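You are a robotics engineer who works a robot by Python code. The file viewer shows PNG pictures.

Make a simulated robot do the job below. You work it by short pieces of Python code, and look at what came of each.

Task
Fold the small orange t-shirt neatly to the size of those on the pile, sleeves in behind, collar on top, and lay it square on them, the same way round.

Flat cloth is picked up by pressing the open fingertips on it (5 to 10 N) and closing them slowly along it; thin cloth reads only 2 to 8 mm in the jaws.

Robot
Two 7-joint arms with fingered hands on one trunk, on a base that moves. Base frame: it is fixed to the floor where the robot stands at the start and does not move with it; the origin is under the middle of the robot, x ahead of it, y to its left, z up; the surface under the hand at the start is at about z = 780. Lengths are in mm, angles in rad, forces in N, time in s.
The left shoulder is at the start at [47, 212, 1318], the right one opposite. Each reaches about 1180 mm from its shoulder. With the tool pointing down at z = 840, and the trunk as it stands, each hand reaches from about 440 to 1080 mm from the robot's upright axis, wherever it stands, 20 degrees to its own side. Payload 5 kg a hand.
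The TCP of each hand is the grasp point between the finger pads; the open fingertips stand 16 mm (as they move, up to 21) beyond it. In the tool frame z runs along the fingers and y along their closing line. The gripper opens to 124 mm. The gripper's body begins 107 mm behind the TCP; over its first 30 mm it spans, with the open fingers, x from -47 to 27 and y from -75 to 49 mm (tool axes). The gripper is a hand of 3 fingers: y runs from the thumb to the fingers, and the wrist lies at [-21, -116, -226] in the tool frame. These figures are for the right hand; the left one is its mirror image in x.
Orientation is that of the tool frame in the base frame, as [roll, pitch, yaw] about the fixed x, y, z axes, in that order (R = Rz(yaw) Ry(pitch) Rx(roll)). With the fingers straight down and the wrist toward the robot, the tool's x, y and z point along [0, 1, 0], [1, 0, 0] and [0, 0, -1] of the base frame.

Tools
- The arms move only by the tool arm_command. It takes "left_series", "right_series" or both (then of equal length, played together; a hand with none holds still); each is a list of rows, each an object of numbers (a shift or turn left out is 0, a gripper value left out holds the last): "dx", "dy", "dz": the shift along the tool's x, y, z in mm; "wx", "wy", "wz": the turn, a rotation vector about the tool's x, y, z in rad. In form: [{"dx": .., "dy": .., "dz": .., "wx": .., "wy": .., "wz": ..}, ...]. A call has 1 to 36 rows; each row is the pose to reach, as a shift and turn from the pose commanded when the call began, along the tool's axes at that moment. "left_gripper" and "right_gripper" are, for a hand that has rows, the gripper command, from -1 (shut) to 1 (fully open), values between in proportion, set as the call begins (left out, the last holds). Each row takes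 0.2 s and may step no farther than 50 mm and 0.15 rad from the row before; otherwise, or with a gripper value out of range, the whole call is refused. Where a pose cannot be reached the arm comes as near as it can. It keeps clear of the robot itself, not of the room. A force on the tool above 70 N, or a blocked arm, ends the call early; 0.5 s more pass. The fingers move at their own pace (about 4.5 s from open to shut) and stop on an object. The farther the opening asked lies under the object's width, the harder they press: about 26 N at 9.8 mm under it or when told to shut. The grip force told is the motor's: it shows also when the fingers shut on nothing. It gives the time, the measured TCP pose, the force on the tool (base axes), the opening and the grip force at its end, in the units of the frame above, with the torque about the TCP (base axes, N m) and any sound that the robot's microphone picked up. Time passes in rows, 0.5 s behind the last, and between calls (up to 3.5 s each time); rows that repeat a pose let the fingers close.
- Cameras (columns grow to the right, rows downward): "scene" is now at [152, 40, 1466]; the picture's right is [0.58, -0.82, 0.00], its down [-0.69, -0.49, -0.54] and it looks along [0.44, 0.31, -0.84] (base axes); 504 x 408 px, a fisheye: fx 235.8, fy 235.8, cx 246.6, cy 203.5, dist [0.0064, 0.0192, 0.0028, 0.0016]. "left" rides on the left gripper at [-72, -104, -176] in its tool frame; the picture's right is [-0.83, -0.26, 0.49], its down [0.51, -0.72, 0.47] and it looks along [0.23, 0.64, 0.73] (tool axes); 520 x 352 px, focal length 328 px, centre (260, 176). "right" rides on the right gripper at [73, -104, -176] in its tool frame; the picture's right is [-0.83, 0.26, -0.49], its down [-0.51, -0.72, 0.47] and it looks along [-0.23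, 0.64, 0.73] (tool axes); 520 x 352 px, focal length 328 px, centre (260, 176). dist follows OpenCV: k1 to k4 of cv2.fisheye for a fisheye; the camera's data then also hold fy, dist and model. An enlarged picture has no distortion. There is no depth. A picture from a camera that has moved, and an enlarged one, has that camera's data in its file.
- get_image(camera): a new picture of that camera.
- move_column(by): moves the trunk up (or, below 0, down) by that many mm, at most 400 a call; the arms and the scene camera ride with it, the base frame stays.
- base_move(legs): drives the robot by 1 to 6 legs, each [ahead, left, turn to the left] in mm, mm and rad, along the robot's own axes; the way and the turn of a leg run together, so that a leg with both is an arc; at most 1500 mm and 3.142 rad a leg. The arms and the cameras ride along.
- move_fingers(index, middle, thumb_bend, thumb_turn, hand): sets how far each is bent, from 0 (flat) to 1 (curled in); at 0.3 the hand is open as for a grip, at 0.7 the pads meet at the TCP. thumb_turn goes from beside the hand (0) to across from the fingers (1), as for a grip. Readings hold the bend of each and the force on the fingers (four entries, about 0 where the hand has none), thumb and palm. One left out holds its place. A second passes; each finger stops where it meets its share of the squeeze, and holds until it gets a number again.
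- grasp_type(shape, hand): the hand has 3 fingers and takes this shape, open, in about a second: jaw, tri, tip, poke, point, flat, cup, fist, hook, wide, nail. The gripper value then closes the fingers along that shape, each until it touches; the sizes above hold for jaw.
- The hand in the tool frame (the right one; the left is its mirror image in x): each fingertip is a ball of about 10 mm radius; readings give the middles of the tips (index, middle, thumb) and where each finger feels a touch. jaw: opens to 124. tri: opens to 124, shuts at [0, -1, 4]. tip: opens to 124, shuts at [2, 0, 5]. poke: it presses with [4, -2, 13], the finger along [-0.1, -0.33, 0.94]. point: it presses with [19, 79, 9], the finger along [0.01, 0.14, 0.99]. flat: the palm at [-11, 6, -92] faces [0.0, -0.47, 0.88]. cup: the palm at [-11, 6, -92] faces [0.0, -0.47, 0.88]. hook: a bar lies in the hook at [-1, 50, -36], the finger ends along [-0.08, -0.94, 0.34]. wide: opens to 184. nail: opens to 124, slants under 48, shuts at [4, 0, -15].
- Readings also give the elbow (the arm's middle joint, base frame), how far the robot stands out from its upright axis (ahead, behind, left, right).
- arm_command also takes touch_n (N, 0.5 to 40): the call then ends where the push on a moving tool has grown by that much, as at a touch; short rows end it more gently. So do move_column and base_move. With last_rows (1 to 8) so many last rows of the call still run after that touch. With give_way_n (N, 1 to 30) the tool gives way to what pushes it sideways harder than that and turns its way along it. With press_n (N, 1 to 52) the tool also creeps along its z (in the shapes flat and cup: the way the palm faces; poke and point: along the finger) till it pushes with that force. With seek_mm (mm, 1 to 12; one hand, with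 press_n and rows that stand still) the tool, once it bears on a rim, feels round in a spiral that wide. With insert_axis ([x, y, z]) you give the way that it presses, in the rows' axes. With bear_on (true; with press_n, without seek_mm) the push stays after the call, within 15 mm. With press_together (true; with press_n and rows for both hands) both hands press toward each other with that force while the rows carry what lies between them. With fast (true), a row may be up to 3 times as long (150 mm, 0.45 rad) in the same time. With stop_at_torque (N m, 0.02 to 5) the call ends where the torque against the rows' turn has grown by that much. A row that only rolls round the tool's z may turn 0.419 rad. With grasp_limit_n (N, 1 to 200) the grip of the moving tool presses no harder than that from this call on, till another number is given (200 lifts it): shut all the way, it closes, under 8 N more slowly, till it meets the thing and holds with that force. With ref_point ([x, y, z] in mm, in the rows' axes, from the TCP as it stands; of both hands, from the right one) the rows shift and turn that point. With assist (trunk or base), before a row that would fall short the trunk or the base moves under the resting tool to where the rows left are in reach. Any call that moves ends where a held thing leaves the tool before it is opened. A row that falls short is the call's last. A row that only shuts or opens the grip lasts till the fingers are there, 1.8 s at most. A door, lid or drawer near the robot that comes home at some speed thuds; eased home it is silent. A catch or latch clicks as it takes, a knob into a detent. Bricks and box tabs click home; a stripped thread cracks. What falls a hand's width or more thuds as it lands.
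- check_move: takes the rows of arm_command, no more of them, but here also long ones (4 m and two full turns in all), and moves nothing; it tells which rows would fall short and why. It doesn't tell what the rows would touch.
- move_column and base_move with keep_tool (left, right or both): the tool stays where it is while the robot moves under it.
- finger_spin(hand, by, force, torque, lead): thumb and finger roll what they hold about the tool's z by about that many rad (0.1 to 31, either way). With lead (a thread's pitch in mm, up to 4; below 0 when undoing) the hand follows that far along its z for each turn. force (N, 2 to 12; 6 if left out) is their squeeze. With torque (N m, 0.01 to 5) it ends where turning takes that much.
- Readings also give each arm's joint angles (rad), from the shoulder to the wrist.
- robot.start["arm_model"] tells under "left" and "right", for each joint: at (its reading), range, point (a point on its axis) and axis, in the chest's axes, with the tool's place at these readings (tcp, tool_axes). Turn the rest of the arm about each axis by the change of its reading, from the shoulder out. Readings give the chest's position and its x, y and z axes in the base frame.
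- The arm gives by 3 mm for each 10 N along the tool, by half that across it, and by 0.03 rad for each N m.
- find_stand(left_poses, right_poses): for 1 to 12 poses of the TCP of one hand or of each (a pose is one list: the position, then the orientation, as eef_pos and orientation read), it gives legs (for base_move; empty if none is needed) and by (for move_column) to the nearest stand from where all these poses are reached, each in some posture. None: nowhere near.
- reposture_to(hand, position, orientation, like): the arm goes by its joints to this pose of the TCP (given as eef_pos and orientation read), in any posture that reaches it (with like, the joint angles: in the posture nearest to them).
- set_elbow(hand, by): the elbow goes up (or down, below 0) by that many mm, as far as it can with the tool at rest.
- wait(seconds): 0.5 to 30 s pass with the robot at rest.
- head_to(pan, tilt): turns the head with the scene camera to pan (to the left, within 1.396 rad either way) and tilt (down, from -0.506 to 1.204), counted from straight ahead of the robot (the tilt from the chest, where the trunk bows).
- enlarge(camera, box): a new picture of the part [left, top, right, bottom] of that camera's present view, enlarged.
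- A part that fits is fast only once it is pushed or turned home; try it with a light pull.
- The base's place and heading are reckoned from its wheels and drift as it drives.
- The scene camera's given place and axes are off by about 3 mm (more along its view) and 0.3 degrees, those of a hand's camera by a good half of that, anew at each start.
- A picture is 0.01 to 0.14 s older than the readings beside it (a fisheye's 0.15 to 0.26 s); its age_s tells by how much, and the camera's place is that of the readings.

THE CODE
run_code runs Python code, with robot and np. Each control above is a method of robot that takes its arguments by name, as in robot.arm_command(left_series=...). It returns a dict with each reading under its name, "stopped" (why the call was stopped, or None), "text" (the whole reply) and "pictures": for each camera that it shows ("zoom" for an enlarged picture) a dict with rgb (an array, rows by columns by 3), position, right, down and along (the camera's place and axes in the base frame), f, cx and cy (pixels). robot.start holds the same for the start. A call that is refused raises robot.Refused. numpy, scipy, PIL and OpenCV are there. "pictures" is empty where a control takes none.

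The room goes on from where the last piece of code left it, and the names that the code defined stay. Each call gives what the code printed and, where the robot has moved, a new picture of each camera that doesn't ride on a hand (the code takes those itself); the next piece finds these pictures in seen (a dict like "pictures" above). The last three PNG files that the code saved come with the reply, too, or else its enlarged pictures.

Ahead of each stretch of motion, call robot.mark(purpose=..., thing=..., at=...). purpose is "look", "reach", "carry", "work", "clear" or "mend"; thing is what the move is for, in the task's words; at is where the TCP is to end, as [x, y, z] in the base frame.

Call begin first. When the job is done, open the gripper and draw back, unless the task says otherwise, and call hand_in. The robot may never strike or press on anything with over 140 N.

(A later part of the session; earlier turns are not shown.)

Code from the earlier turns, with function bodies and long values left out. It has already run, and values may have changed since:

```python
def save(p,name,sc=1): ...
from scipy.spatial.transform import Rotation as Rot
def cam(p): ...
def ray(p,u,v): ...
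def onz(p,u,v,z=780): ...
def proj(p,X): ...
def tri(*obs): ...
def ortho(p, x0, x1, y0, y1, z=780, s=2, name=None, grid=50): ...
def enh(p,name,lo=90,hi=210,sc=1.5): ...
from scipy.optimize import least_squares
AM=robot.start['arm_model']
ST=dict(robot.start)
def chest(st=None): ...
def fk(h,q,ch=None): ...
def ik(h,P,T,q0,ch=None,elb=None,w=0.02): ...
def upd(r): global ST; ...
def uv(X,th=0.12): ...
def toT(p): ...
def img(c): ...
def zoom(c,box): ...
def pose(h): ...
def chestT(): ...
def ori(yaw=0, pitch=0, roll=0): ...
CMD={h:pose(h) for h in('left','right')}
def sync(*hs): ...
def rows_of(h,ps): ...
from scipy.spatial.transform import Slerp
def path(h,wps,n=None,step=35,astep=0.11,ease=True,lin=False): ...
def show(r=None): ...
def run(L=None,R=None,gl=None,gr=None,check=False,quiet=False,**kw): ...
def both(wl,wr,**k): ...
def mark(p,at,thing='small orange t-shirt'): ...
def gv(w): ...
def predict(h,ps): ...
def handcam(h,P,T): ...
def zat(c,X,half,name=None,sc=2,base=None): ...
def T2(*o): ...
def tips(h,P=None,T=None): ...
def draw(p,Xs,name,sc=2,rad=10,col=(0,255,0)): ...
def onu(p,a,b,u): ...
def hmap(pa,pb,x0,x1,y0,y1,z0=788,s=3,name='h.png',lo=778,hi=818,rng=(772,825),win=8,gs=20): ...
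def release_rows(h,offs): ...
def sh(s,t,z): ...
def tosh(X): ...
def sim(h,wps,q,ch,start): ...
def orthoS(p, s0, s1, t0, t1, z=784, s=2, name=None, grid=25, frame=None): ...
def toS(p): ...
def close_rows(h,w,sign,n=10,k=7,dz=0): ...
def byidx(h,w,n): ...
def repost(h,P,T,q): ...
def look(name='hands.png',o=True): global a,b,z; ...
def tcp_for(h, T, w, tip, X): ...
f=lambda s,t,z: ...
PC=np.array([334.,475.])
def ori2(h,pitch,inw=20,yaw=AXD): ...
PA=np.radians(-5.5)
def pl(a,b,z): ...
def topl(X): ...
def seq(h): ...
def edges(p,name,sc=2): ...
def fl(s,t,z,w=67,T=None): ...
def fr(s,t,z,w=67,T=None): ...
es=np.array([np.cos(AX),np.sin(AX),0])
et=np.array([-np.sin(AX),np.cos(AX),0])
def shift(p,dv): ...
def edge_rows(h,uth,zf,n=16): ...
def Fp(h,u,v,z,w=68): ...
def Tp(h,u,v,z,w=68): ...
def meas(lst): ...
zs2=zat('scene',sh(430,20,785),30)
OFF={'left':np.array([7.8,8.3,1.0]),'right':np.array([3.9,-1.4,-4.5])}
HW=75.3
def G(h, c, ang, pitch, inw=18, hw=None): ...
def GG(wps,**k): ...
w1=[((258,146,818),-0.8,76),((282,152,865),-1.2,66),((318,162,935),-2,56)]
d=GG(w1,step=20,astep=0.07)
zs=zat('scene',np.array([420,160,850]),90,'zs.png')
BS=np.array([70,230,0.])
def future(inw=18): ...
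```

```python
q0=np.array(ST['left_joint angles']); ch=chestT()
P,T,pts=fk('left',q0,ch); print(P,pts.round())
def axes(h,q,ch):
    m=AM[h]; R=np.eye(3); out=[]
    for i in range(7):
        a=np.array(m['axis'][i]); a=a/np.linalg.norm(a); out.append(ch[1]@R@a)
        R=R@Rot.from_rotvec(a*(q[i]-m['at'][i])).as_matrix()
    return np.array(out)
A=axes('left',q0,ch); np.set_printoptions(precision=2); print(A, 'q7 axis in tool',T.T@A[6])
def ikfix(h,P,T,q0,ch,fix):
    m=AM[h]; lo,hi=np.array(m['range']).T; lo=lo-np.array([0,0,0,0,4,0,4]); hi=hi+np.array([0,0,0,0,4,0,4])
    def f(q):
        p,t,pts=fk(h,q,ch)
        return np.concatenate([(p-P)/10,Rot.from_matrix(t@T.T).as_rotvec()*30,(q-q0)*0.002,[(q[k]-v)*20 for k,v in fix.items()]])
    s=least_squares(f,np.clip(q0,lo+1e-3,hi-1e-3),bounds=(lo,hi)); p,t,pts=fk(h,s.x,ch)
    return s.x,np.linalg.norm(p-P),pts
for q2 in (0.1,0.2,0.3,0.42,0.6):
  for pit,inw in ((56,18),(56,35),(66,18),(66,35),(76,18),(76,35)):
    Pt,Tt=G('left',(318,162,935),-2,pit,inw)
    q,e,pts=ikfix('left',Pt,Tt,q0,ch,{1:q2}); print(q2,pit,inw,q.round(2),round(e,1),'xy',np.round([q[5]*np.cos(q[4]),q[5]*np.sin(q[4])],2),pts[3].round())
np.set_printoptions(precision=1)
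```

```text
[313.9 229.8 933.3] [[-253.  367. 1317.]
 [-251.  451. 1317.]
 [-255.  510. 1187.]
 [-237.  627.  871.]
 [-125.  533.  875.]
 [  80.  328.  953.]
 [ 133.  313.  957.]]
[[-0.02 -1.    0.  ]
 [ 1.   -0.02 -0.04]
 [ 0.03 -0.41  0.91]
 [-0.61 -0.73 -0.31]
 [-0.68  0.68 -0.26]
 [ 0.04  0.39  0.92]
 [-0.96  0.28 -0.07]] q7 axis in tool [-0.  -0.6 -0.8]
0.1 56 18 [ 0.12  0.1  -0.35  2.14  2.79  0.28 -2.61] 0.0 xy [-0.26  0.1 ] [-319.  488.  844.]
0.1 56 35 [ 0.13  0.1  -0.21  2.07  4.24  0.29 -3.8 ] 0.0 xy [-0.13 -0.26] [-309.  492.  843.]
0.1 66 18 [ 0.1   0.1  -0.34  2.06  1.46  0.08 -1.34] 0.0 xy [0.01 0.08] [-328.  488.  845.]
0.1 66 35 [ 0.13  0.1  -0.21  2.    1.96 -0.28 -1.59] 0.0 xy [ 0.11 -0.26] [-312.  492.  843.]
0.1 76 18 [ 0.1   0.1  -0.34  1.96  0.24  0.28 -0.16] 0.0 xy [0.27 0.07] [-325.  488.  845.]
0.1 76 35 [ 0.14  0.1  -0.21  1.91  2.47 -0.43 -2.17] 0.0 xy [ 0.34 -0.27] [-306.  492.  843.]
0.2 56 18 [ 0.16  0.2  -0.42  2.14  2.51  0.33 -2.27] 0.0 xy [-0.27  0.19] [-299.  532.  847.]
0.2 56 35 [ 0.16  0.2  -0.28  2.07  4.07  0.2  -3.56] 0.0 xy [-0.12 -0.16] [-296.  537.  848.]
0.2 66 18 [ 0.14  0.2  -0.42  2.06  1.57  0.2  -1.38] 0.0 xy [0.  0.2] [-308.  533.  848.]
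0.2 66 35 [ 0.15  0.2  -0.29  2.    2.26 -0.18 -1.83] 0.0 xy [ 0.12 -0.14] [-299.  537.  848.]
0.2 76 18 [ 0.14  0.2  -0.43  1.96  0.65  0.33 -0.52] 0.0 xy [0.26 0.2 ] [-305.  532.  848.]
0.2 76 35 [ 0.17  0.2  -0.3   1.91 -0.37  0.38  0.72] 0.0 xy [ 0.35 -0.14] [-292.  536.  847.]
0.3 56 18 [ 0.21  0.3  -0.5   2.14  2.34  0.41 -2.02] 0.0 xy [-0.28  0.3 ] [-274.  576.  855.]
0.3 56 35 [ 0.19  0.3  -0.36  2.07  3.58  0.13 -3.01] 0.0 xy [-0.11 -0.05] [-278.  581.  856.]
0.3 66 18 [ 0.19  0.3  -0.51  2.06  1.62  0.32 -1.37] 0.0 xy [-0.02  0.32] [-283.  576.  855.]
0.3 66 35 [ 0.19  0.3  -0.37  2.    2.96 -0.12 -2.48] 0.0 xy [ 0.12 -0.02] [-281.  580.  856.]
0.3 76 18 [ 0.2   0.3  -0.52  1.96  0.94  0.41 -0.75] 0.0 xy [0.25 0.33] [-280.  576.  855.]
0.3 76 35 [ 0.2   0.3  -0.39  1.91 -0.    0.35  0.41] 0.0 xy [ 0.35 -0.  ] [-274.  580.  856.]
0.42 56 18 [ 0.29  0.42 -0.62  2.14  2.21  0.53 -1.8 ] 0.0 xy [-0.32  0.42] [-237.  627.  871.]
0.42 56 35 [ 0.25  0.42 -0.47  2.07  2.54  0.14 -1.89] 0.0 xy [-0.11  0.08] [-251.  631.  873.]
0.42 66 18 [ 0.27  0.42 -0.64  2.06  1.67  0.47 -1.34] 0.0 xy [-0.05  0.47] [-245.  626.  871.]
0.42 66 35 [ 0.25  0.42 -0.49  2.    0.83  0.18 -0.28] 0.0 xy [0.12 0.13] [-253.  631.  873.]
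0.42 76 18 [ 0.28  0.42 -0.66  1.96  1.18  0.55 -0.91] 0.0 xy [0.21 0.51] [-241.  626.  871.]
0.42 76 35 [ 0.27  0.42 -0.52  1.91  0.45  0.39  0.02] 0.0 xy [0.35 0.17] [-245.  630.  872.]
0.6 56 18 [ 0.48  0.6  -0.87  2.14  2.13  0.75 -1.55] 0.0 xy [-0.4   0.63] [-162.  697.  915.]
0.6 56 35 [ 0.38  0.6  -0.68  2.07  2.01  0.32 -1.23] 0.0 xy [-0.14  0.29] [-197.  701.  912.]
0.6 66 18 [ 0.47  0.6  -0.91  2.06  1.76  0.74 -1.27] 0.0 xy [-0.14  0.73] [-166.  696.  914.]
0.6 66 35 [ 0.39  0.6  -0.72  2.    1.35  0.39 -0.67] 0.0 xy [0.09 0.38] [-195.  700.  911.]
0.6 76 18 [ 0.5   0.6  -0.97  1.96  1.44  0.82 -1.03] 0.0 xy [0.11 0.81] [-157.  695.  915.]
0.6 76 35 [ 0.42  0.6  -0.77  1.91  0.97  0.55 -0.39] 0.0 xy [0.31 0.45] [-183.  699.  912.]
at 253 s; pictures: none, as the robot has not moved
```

```python
def GY(h,c,ang,pitch,ey=0,inw=18):
    P,T=G(h,c,ang,pitch,inw); s=1 if h=='right' else -1
    return (P,Rot.from_euler('z',s*ey,degrees=True).as_matrix()@T)
def simrows(h,rows,q,sub=3,start=None):
    P0,T0=start or CMD[h]; qs=[]
    for P,T in rows:
        sl=Slerp([0,1],Rot.from_matrix([T0,T]))
        for k in range(1,sub+1):
            q,e,a_,pts=ik(h,P0+(P-P0)*k/sub,sl(k/sub).as_matrix(),q,ch)
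        qs.append(q); P0,T0=P,T
    return np.array(qs),pts
res=[]
for p1 in (60,64,68):
  for y1 in (8,14,20):
    wps=[GY('left',(322,195,945),-4,p1,y1),GY('left',(345,215,1000),-5.5,p1-6,y1),GY('left',(400,221,1110),-5.5,50,y1*0.3)]
    rows=path('left',wps,n=14)
    qs,pts=simrows('left',rows,q0,sub=2)
    print(p1,y1,'q5',qs[:,4].round(1),'q6',qs[:,5].round(1),'q2',qs[-1,1].round(2))
```

```text
60 8 q5 [2.2 2.2 2.2 2.2 2.3 2.5 2.6 2.7 2.7 2.8 2.8 2.9 2.9 2.9] q6 [0.5 0.4 0.3 0.3 0.3 0.4 0.5 0.5 0.6 0.6 0.7 0.7 0.8 0.8] q2 0.91
60 14 q5 [2.2 2.2 2.2 2.2 2.3 2.4 2.5 2.6 2.7 2.8 2.8 2.9 2.9 2.9] q6 [0.5 0.4 0.3 0.2 0.1 0.2 0.3 0.4 0.5 0.5 0.6 0.7 0.7 0.8] q2 0.93
60 20 q5 [2.2 2.2 2.3 2.3 2.3 2.3 2.4 2.5 2.6 2.7 2.8 2.8 2.9 2.9] q6 [0.5 0.4 0.3 0.2 0.1 0.  0.1 0.2 0.3 0.4 0.5 0.6 0.7 0.7] q2 0.95
64 8 q5 [2.2 2.1 2.1 2.  2.1 2.3 2.4 2.5 2.6 2.7 2.8 2.8 2.9 2.9] q6 [0.4 0.4 0.2 0.1 0.2 0.3 0.4 0.5 0.5 0.6 0.6 0.7 0.8 0.8] q2 0.91
64 14 q5 [2.2 2.2 2.1 2.1 2.1 2.2 2.3 2.4 2.6 2.7 2.7 2.8 2.9 2.9] q6 [ 0.4  0.4  0.3  0.1 -0.   0.1  0.2  0.3  0.4  0.5  0.6  0.6  0.7  0.8] q2 0.93
64 20 q5 [2.2 2.2 2.2 2.2 2.2 2.2 2.3 2.4 2.5 2.6 2.7 2.8 2.9 2.9] q6 [ 0.4  0.4  0.3  0.1 -0.  -0.1 -0.   0.1  0.2  0.4  0.5  0.6  0.6  0.7] q2 0.95
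68 8 q5 [2.1 2.1 2.  1.9 1.9 2.  2.2 2.3 2.5 2.6 2.7 2.8 2.9 2.9] q6 [ 0.4  0.3  0.2 -0.  -0.1  0.1  0.2  0.3  0.5  0.5  0.6  0.7  0.7  0.8] q2 0.91
68 14 q5 [2.2 2.1 2.  2.  2.  2.1 2.1 2.3 2.4 2.5 2.7 2.8 2.9 2.9] q6 [ 0.4  0.3  0.2  0.  -0.2 -0.2  0.   0.2  0.3  0.4  0.5  0.6  0.7  0.8] q2 0.93
68 20 q5 [2.2 2.1 2.1 2.1 2.1 2.1 2.1 2.2 2.3 2.5 2.6 2.7 2.8 2.9] q6 [ 0.4  0.3  0.2  0.  -0.1 -0.3 -0.2 -0.   0.1  0.3  0.4  0.5  0.6  0.7] q2 0.95
at 253 s; pictures: none, as the robot has not moved
```

```python
c1=(322,195,945)
L=path('left',[GY('left',c1,-4,64,12)],n=6); R=path('right',[GY('right',c1,-4,58,0)],n=6)
qs,pts=simrows('left',L,q0,sub=3); print(qs[-1].round(2),pts[3])
mark('carry',G('right',(495,221,1305),-5.5,48)[0])
r=run(L=L,R=R)
```

```text
[ 0.2  0.4 -0.4  2.1  2.1  0.  -1.6] [-267.2  628.5  872. ]
t 256.1 stopped None | ["left joints allow a turn about the tool's z of: [5.411, -1.571]", "right joints allow a turn about the tool's z of: [0.175, -2.269]"]
left P [319.  261.1 944.7] cmd [319.  261.1 944.7] aerr 0.0 w 0.0 gf 25.7 F [0.4 0.1 0.3] elb [-266.6  629.8  872. ] q [0.215, 0.412, -0.38, 2.068, 2.068, 0.01, -1.587]
right P [312.6 120.1 950.7] cmd [312.6 120.1 950.7] aerr 0.0 w 0.0 gf 25.8 F [ 0.   0.  -0.4] elb [-342.7  -78.1  855.9] q [0.084, 0.241, -0.213, 2.199, -0.342, -0.251, 0.667]
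at 256 s; pictures: scene
```

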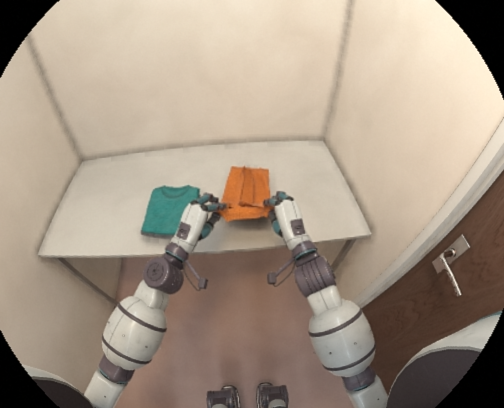

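```python
q0=np.array(ST['left_joint angles']); ch=chestT(); P,T=pose('left')
P0,T0,_=fk('left',q0,ch)
qg=q0.copy(); qg[4]=-0.1; qg[6]=q0[6]+(q0[4]+0.1); qg[5]=-0.005
qg,e,pts=ikfix('left',P0,T0,qg,ch,{4:-0.1}); print(qg.round(3).tolist(),e)
dev=[np.linalg.norm(fk('left',q0+(qg-q0)*k,ch)[0]-P0).round(1) for k in np.linspace(0,1,9)]; print(dev)
if max(dev)<6:
    r=repost('left',P,T,qg)
    look(o=False)
```

```text
[0.212, 0.405, -0.374, 2.068, -0.1, -0.005, 0.577] 8.486914829483694e-09
[np.float64(0.0), np.float64(0.7), np.float64(1.2), np.float64(1.6), np.float64(1.6), np.float64(1.5), np.float64(1.2), np.float64(0.7), np.float64(0.0)]
t 260.8 stopped None | []
left P [319.4 261.3 944.8] cmd [319.4 261.3 944.8] aerr 0.0 w 0.0 gf 25.6 F [0.4 0.1 0.3] elb [-269.5  623.2  870.9] q [0.206, 0.396, -0.37, 2.063, 0.325, 0.002, 0.148]
right P [312.9 120.3 950.4] cmd [312.6 120.1 950.7] aerr 0.008 w 0.0 gf 26.0 F [ 0.2 -0.1 -0.7] elb [-343.8  -72.   856.2] q [0.079, 0.229, -0.209, 2.194, -0.351, -0.25, 0.663]
at 261 s; pictures: scene, hands.png
```

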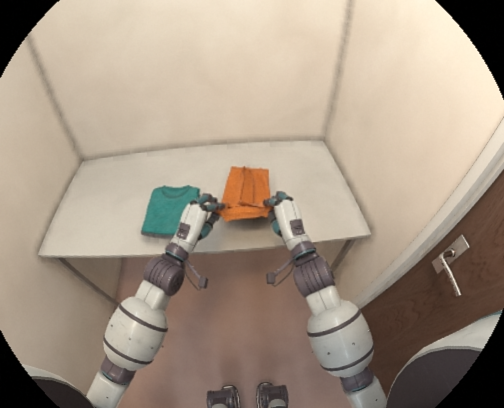

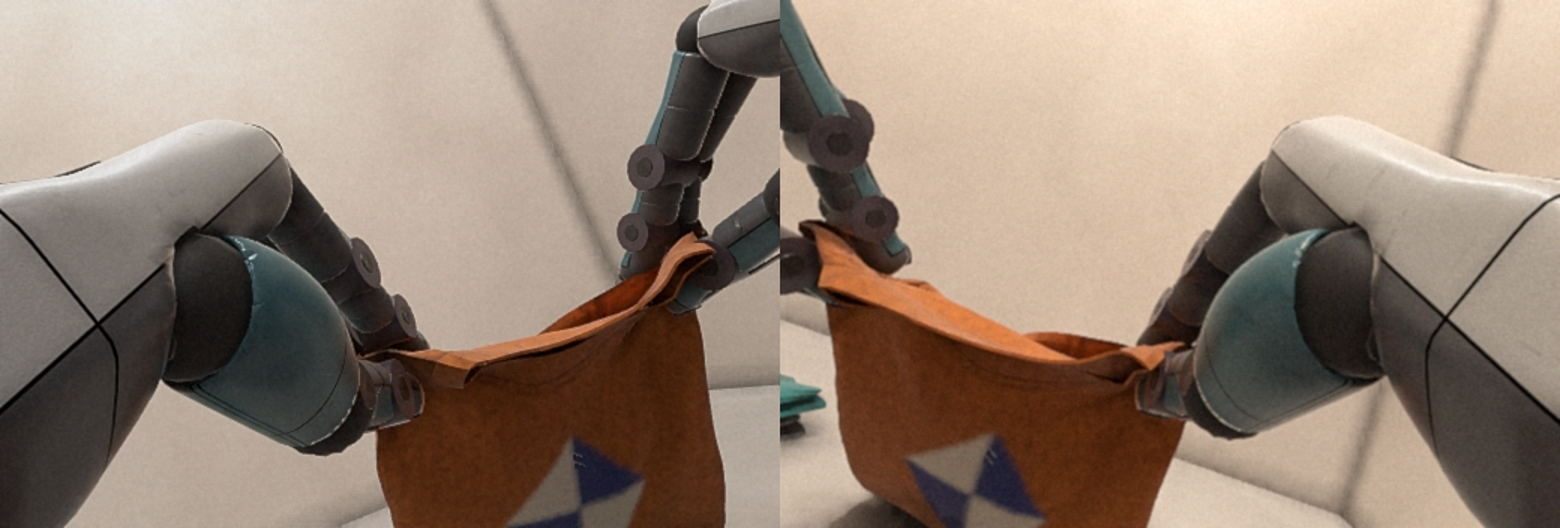

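```python
BS=np.array([10,230,0.])
def future(inw=18):
    A=[((350,205,1000),-5,54,inw),((430,215,1130),-5.5,48,inw),((540,221,1310),-5.5,46,inw)]
    B=[(pl(232,-2,1270),-5.5,46,inw),(pl(100,-2,1160),-5.5,36,inw),(pl(-25,-2,1045),-5.5,22,inw),(pl(40,-2,1020),-5.5,12,inw),(pl(120,-2,945),-5.5,-5,inw),(pl(200,-2,860),-5.5,-25,inw)]
    return A+[(np.array(w[0])-BS,)+w[1:] for w in B]
F=future(18)
for h in('left','right'):
    sim(h,[G(h,*w) for w in F],np.array(ST[h+'_joint angles']),chestT(),CMD[h])
run(L=[G('left',*w) for w in F],R=[G('right',*w) for w in F],check=True)
```

```text
left [349. 272. 999.] [0.23, 0.13, -0.23, 2.21, 0.16, -0.47, 0.14] 0.0 0.0 elb [-262.  503.  841.] wr [ 121.  382. 1027.]
left [ 429.  282. 1129.] [0.6, 0.11, -0.18, 2.2, 0.23, -0.93, 0.21] 0.0 0.0 elb [-90. 493. 869.] wr [ 207.  393. 1182.]
left [ 539.  288. 1309.] [1.08, 0.08, -0.15, 1.95, 0.31, -1.19, 0.25] 0.0 0.0 elb [100. 479. 993.] wr [ 319.  399. 1370.]
left [ 554.  287. 1269.] [1.02, 0.09, -0.16, 1.92, 0.31, -1.1, 0.22] 0.0 0.0 elb [ 82. 480. 975.] wr [ 334.  399. 1330.]
left [ 423.  300. 1159.] [0.75, 0.12, -0.15, 2.22, 0.29, -1.29, 0.29] 0.0 0.0 elb [-25. 500. 898.] wr [ 217.  410. 1259.]
left [ 298.  312. 1044.] [0.48, 0.16, -0.15, 2.41, 0.29, -1.44, 0.34] 0.0 0.0 elb [-146.  519.  855.] wr [ 123.  419. 1193.]
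left [ 363.  306. 1019.] [0.64, 0.14, -0.16, 2.2, 0.33, -1.56, 0.36] 0.0 0.0 elb [-73. 507. 876.] wr [ 216.  410. 1198.]
left [443. 298. 944.] [0.81, 0.1, -0.18, 1.8, 0.37, -1.64, 0.35] 0.0 0.0 elb [ -0. 488. 911.] wr [ 354.  397. 1161.]
left [522. 290. 859.] [1.05, 0.04, -0.2, 1.2, 0.4, -1.65, 0.31] 0.0 0.0 elb [ 92. 459. 984.] wr [ 514.  382. 1096.]
right [ 340.  131. 1004.] [0.22, 0.27, -0.27, 2.26, -0.27, -0.51, 0.65] 0.0 0.0 elb [-278.  -93.  854.] wr [  96.   62. 1033.]
right [ 419.  141. 1134.] [0.63, 0.29, -0.32, 2.26, -0.05, -0.97, 0.59] 0.0 0.0 elb [ -95. -101.  887.] wr [ 179.   74. 1188.]
right [ 529.  147. 1314.] [1.11, 0.22, -0.31, 2.01, 0.14, -1.22, 0.54] 0.0 0.0 elb [  94.  -74. 1010.] wr [ 291.   80. 1376.]
right [ 544.  147. 1274.] [1.06, 0.23, -0.32, 1.97, 0.11, -1.14, 0.54] 0.0 0.0 elb [ 75. -75. 990.] wr [ 306.   80. 1336.]
right [ 412.  160. 1164.] [0.79, 0.25, -0.34, 2.27, 0.07, -1.34, 0.6] 0.0 0.0 elb [-22. -84. 917.] wr [ 189.   91. 1265.]
right [ 288.  172. 1050.] [0.53, 0.27, -0.38, 2.45, 0.05, -1.49, 0.67] 0.0 0.0 elb [-134.  -89.  870.] wr [  95.  100. 1199.]
right [ 353.  166. 1024.] [0.67, 0.23, -0.33, 2.24, 0.19, -1.57, 0.65] 0.0 0.0 elb [-74. -76. 888.] wr [ 188.   91. 1204.]
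right [432. 158. 950.] [0.81, 0.18, -0.29, 1.86, 0.34, -1.62, 0.61] 0.0 0.0 elb [-13. -55. 915.] wr [ 327.   78. 1167.]
right [512. 150. 864.] [1.02, 0.11, -0.28, 1.3, 0.44, -1.64, 0.52] 0.0 0.0 elb [ 71. -24. 974.] wr [ 486.   62. 1102.]
every row is in reach
left fingertips at the last pose, as now bent (base frame): [[488.0, 340.0, 855.0], [484.0, 364.0, 849.0], [472.0, 350.0, 861.0]]
right fingertips at the last pose, as now bent (base frame): [[497.0, 217.0, 857.0], [491.0, 194.0, 853.0], [480.0, 209.0, 864.0]]
at 261 s; pictures: scene
```

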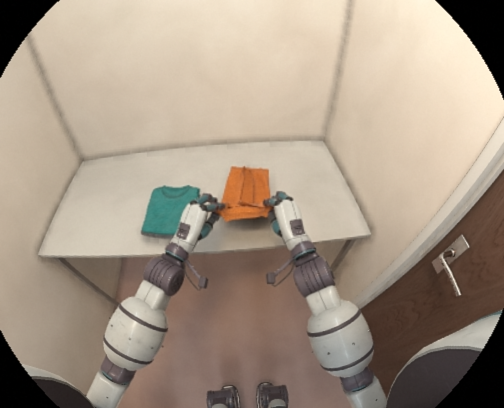

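```python
w=[((352,205,1000),-5,54),((440,215,1125),-5.5,48),((520,221,1240),-5.5,46),((542,221,1308),-5.5,46)]
d=GG(w,step=24,astep=0.07); print(len(d['L']))
mark('carry',G('right',(542,221,1308),-5.5,46)[0])
r=run(**d)
look(o=False)
zs=zat('scene',np.array([540,221,1080]),90,'zs.png')
```

```text
20
t 265.8 stopped None | ["left joints allow a turn about the tool's z of: [3.84, -1.571]", "right joints allow a turn about the tool's z of: [1.745, -4.189]"]
left P [ 542.3  286.7 1306.6] cmd [ 542.3  286.7 1306.6] aerr 0.0 w 0.0 gf 26.0 F [ 0.2 -0.   0.1] elb [ 104.9  535.3 1009. ] q [1.108, 0.213, -0.26, 1.944, 0.33, -1.145, 0.387]
right P [ 531.5  146.4 1312.5] cmd [ 531.5  146.4 1312.5] aerr 0.0 w 0.0 gf 25.9 F [ 0.2 -0.  -0.8] elb [  93.8  -75.6 1010.1] q [1.114, 0.225, -0.314, 1.998, 0.136, -1.218, 0.538]
at 267 s; pictures: scene, hands.png, zs.png
```

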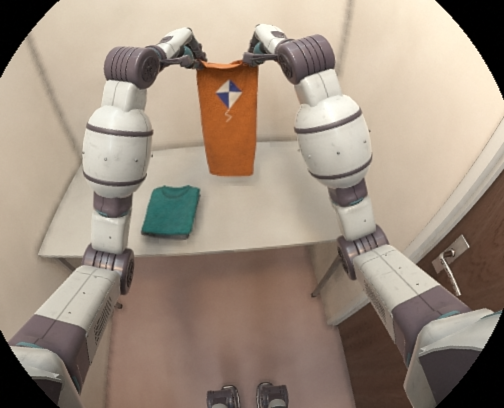

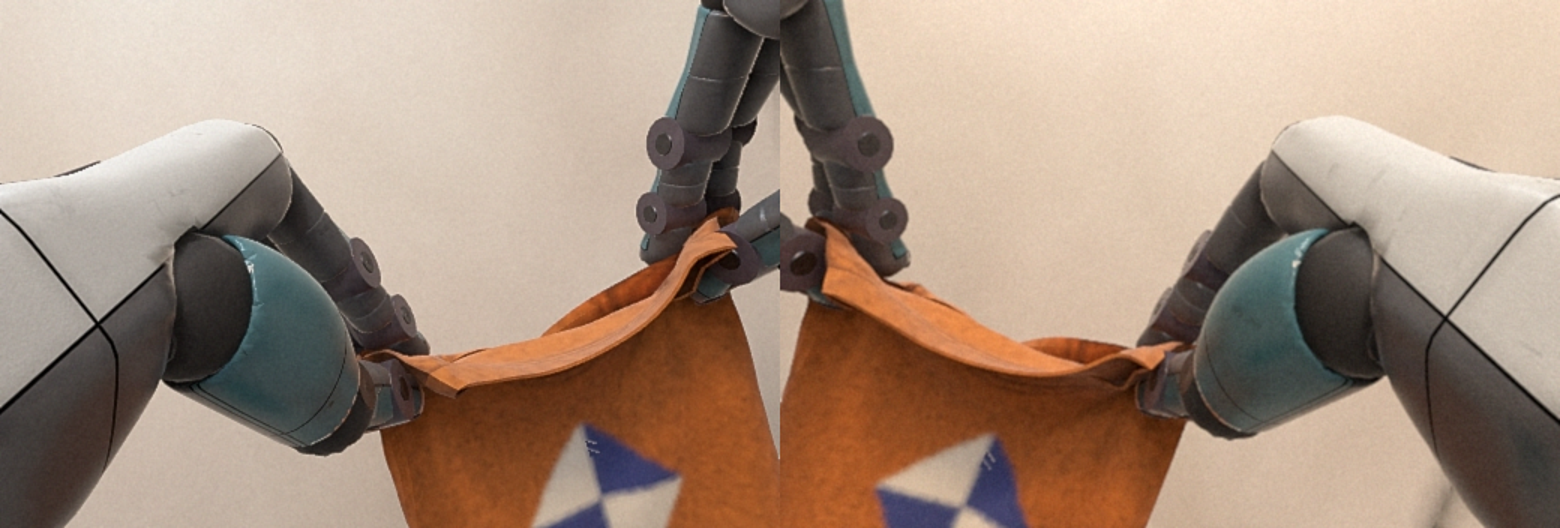

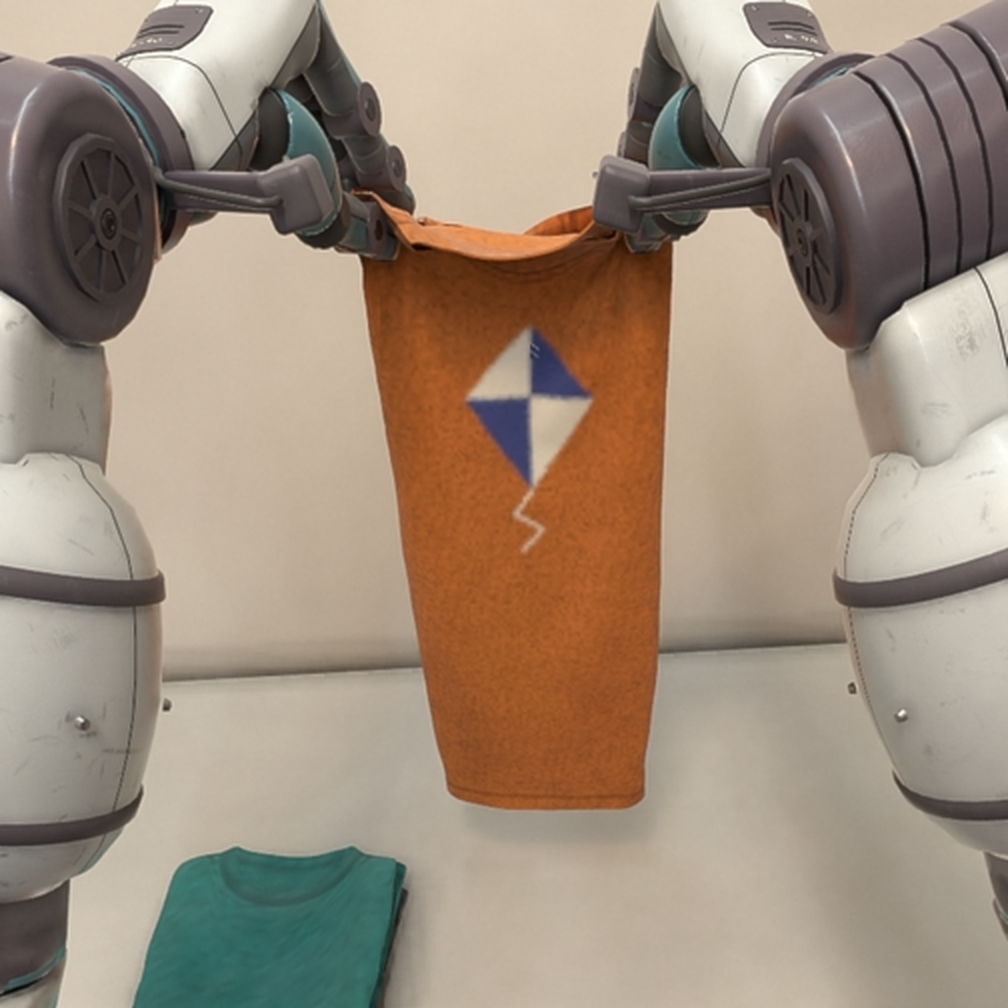

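```python
def onplane(p,x,y,c,ang=-5.5):
    n=np.array([np.cos(np.radians(ang)),np.sin(np.radians(ang)),0]); C,dd=ray(p,x,y); return C+dd*((np.array(c)-C)@n)/(dd@n)
for nm,(x,y) in dict(hemL=(449,794),hemM=(545,809),hemR=(643,797),midL=(403,550),midR=(661,550),topL=(363,270),topR=(672,270),kite=(531,326),kiteB=(531,487)).items():
    print(nm,onplane(zs,x/2,y/2,[550,221,0]).round())
print(zs['position'])
```

```text
hemL [558. 303. 884.]
hemM [550. 222. 867.]
hemR [542. 137. 880.]
midL [ 558.  308. 1108.]
midR [ 541.  129. 1108.]
topL [ 558.  305. 1280.]
topR [ 541.  129. 1279.]
kite [ 549.  211. 1250.]
kiteB [ 550.  217. 1153.]
[-129.7  230.4 1477.6]
at 267 s; pictures: none, as the robot has not moved
```

```python
mark('carry',G('right',pl(225,-2,1308),-5.5,46)[0])
r=upd(robot.base_move(legs=[[6,232,0]])); sync(); show(r)
print(ST['robot x, y, heading'],chestT()[0])
zs=zat('scene',np.array([520,455,1000]),90,'zs.png')
zp=zat('scene',np.array([480,460,830]),45,'zp.png')
orthoS(zp,-40,290,-150,150,z=815,s=3,name='pile.png',grid=25,frame=(PC,PA))
```

```text
t 273.2 stopped stopped in leg 1: the robot was blocked (the scanner: something stands in the base's way); the commanded pose is now the measured one | ['stops so far: 1', "stopped in leg 1: the robot was blocked (the scanner: something stands in the base's way); the commanded pose is now the measured one"]
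left P [ 551.8  488.1 1306.6] cmd [ 551.8  488.1 1306.6] aerr 0.0 w 0.0 gf 25.8 F [ 0.3 -0.   0.2] elb [ 113.6  736.8 1008.9] q [1.108, 0.213, -0.26, 1.944, 0.33, -1.145, 0.387]
right P [ 540.2  347.9 1312.1] cmd [ 540.2  347.9 1312.1] aerr 0.0 w 0.0 gf 26.3 F [ 0.   0.1 -0.6] elb [ 102.8  126.8 1009. ] q [1.11, 0.222, -0.314, 2.002, 0.124, -1.222, 0.543]
[-344.2, 402.5, 0.095] [-265.3  440.1 1324.6]
at 273 s; pictures: scene, zs.png, zp.png, pile.png
```

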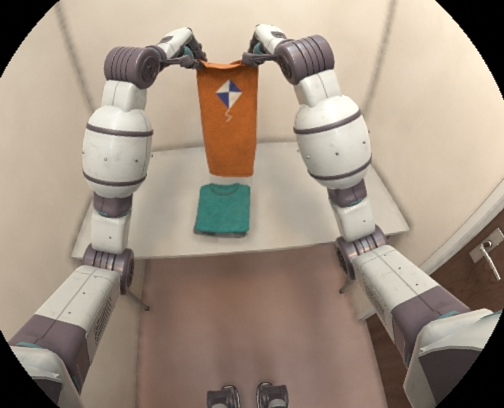

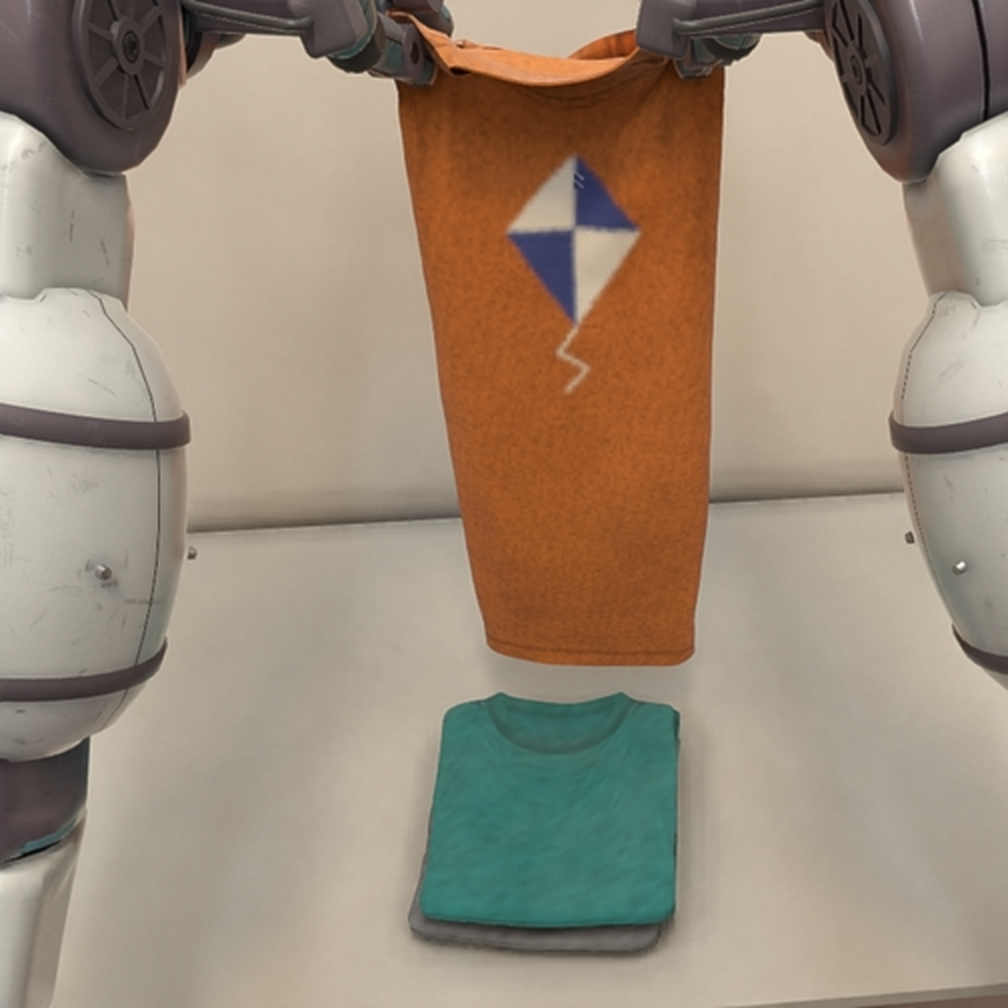

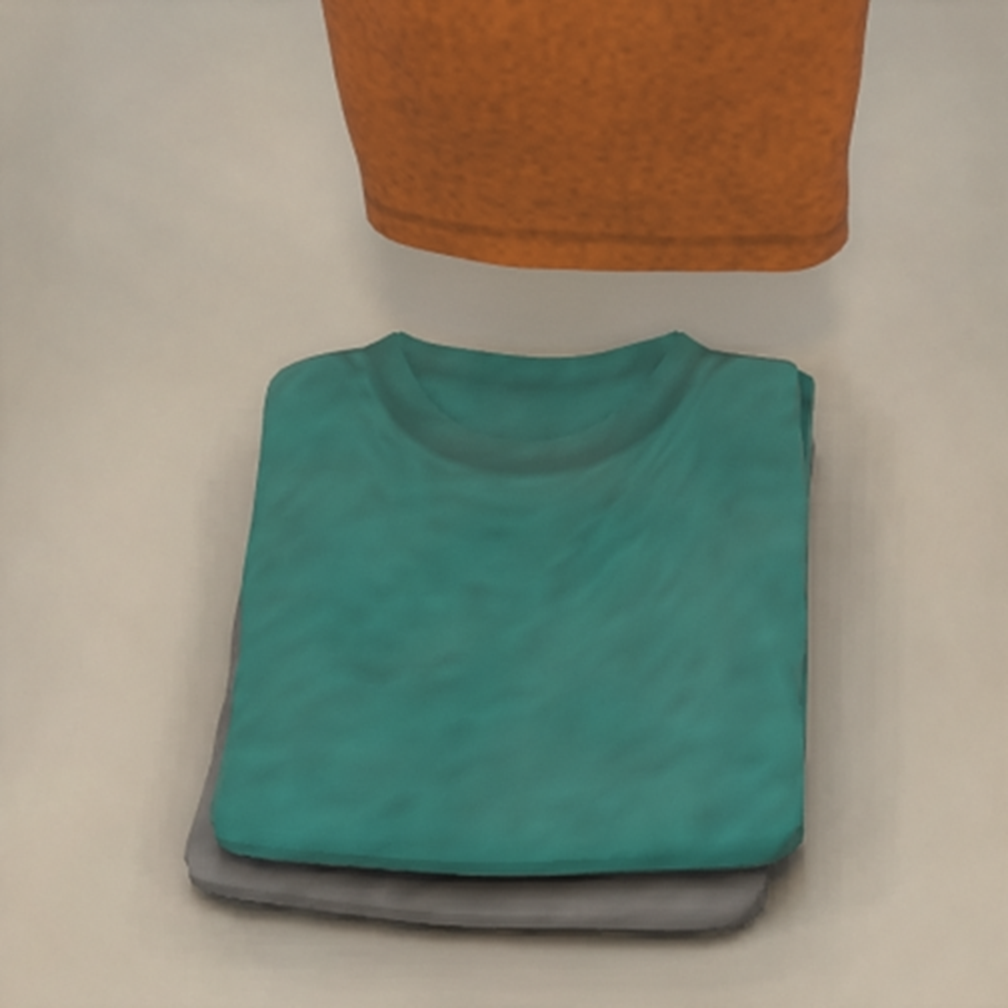

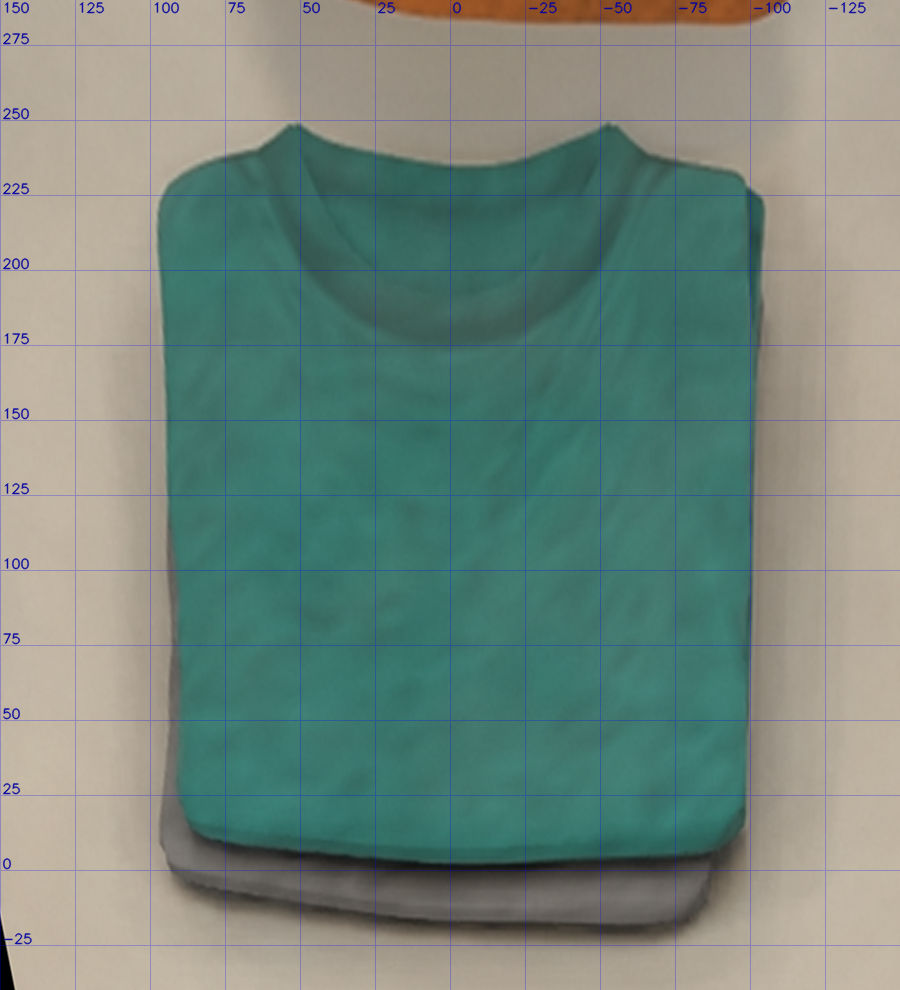

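```python
p=img('scene'); save(p,'scene.png',2)
z4=zoom('scene',[40,230,240,408]); save(z4,'z4.png',2)
for px in [(137,300),(134,350),(133,400)]: print(px,onz(p,px[0],px[1],0))
print(ST['stands out'])
```

```text
(137, 300) [ 382.7 1125.6   -0. ]
(134, 350) [  39.9 1116.3    0. ]
(133, 400) [-275.  1110.2    0. ]
[870.0, 260.0, 380.0, 380.0]
at 273 s; pictures: scene.png, z4.png
```

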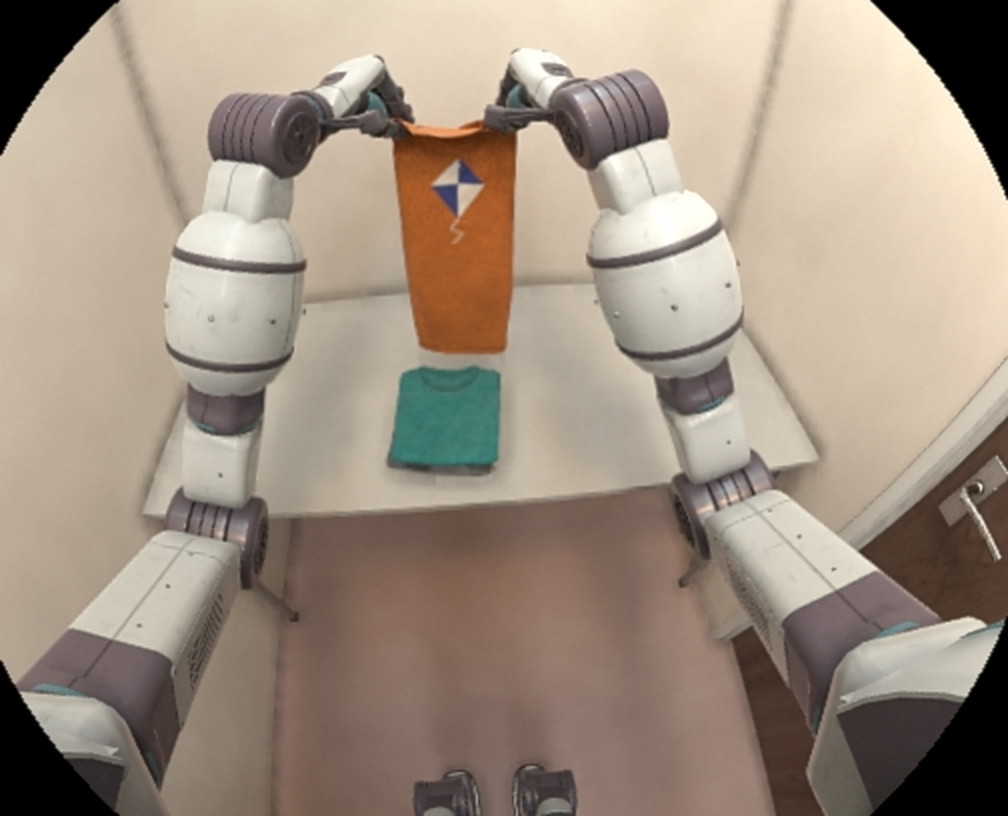

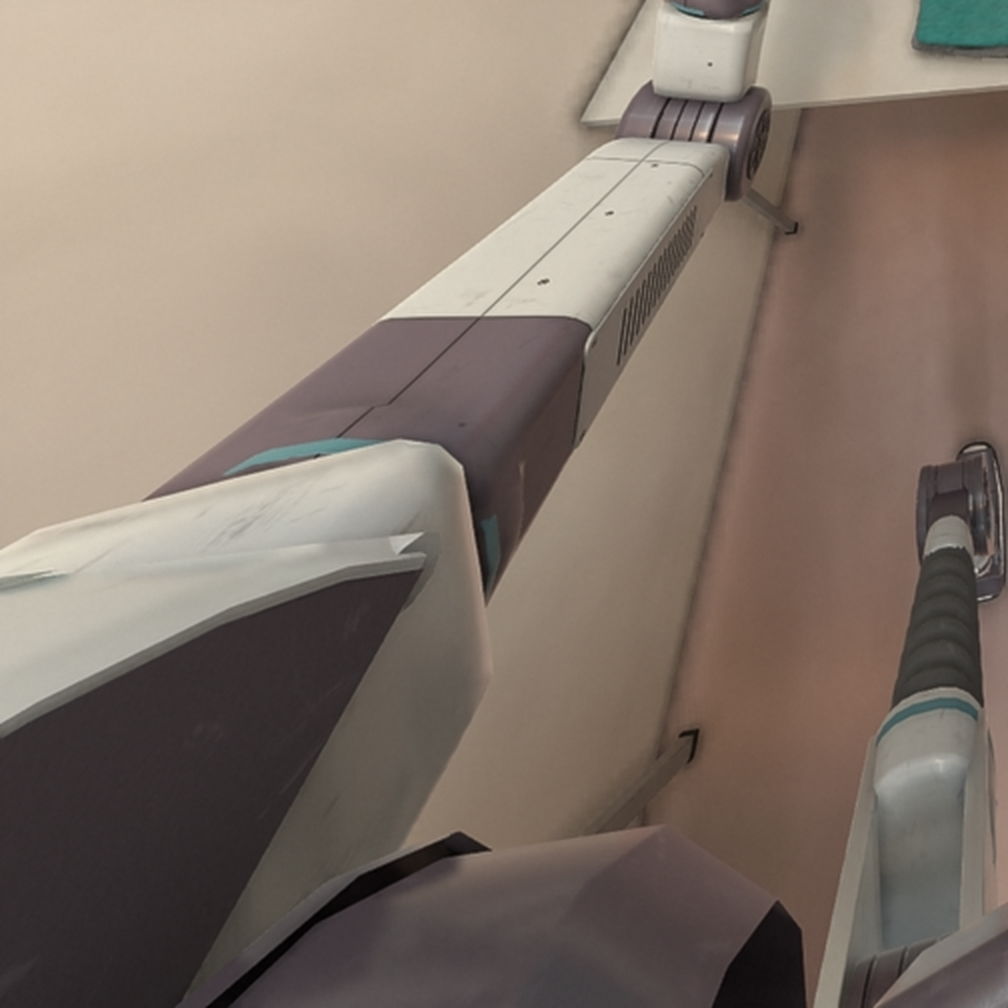

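```python
print(onz(z4,345,373,0), onz(z4,397,116,0))
z5=zoom('scene',[150,300,350,408]); save(z5,'z5.png',2)
z6=zoom('scene',[60,330,180,408]); save(z6,'z6.png',2)
```

```text
[-501.  1040.8    0. ] [ 312.  1036.4    0. ]
at 273 s; pictures: z5.png, z6.png
```

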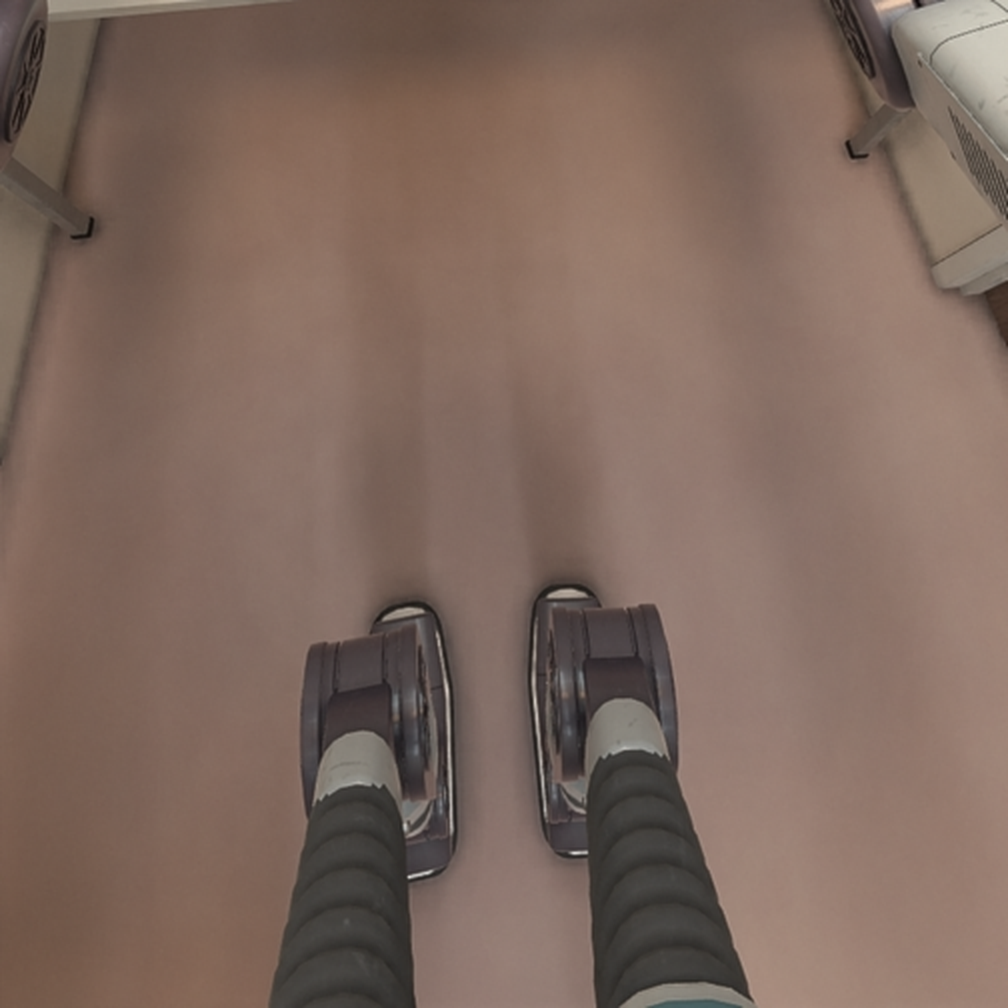

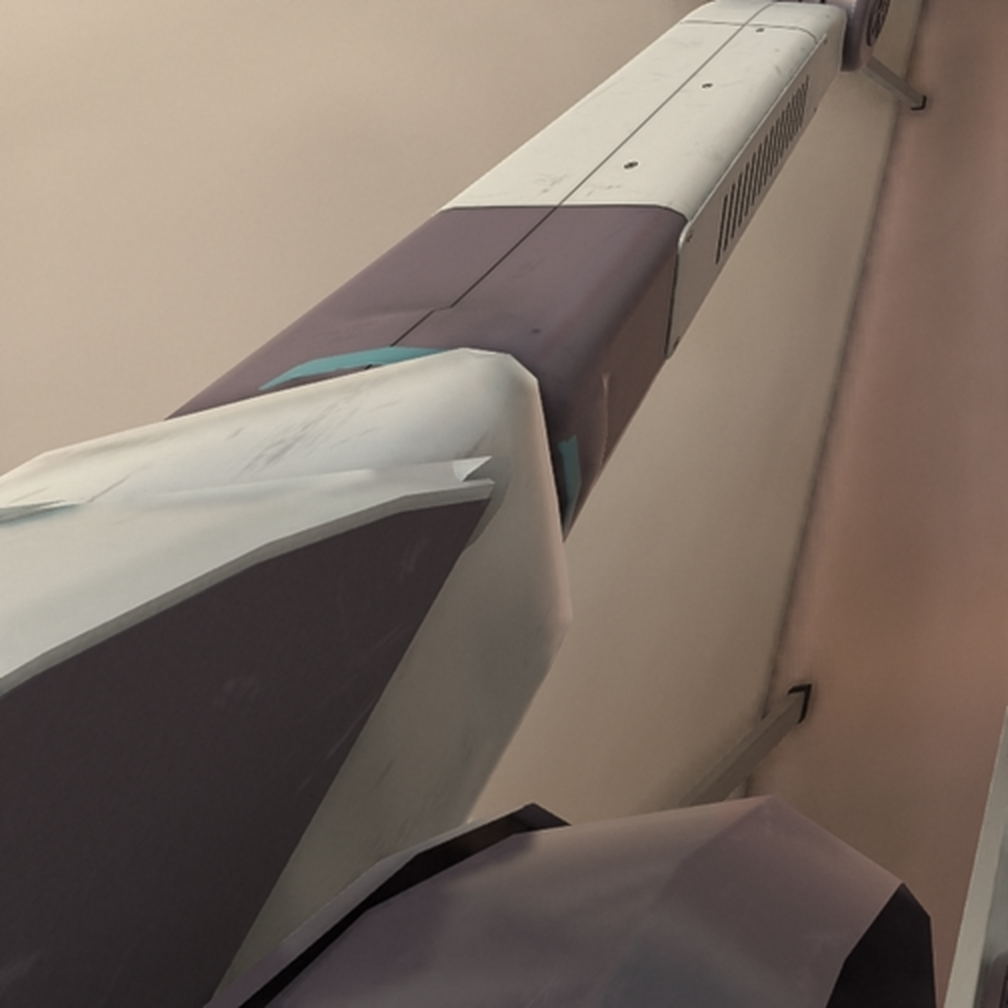

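```python
d=GG([(pl(212,-10,1296),-5.5,46),(pl(203,1,1280),-5.5,46)],step=8,astep=0.07); print(len(d['L']))
mark('carry',G('right',pl(203,1,1280),-5.5,46)[0])
r=run(**d)
zs=zat('scene',np.array([520,455,1000]),90,'zs.png')
zp=zat('scene',np.array([480,460,830]),45,'zp.png')
orthoS(zp,-40,320,-150,150,z=818,s=3,name='pile.png',grid=25,frame=(PC,PA))
```

```text
8
t 275.3 stopped None | ["left joints allow a turn about the tool's z of: [3.84, -1.396]", "right joints allow a turn about the tool's z of: [1.745, -4.363]", 'stops so far: 1']
left P [ 535.4  523.2 1279.3] cmd [ 535.6  523.2 1279. ] aerr 0.004 w 0.0 gf 25.8 F [0.6 0.1 0.2] elb [ 84.6 764.4 986.1] q [1.026, 0.265, -0.215, 2.0, 0.384, -1.114, 0.37]
right P [ 524.4  383.2 1285.2] cmd [ 524.4  383.2 1285.2] aerr 0.0 w 0.0 gf 26.0 F [-0.1  0.  -0.5] elb [ 91.  121.9 999. ] q [1.08, 0.239, -0.405, 2.037, 0.063, -1.21, 0.635]
at 276 s; pictures: scene, zs.png, zp.png, pile.png
```

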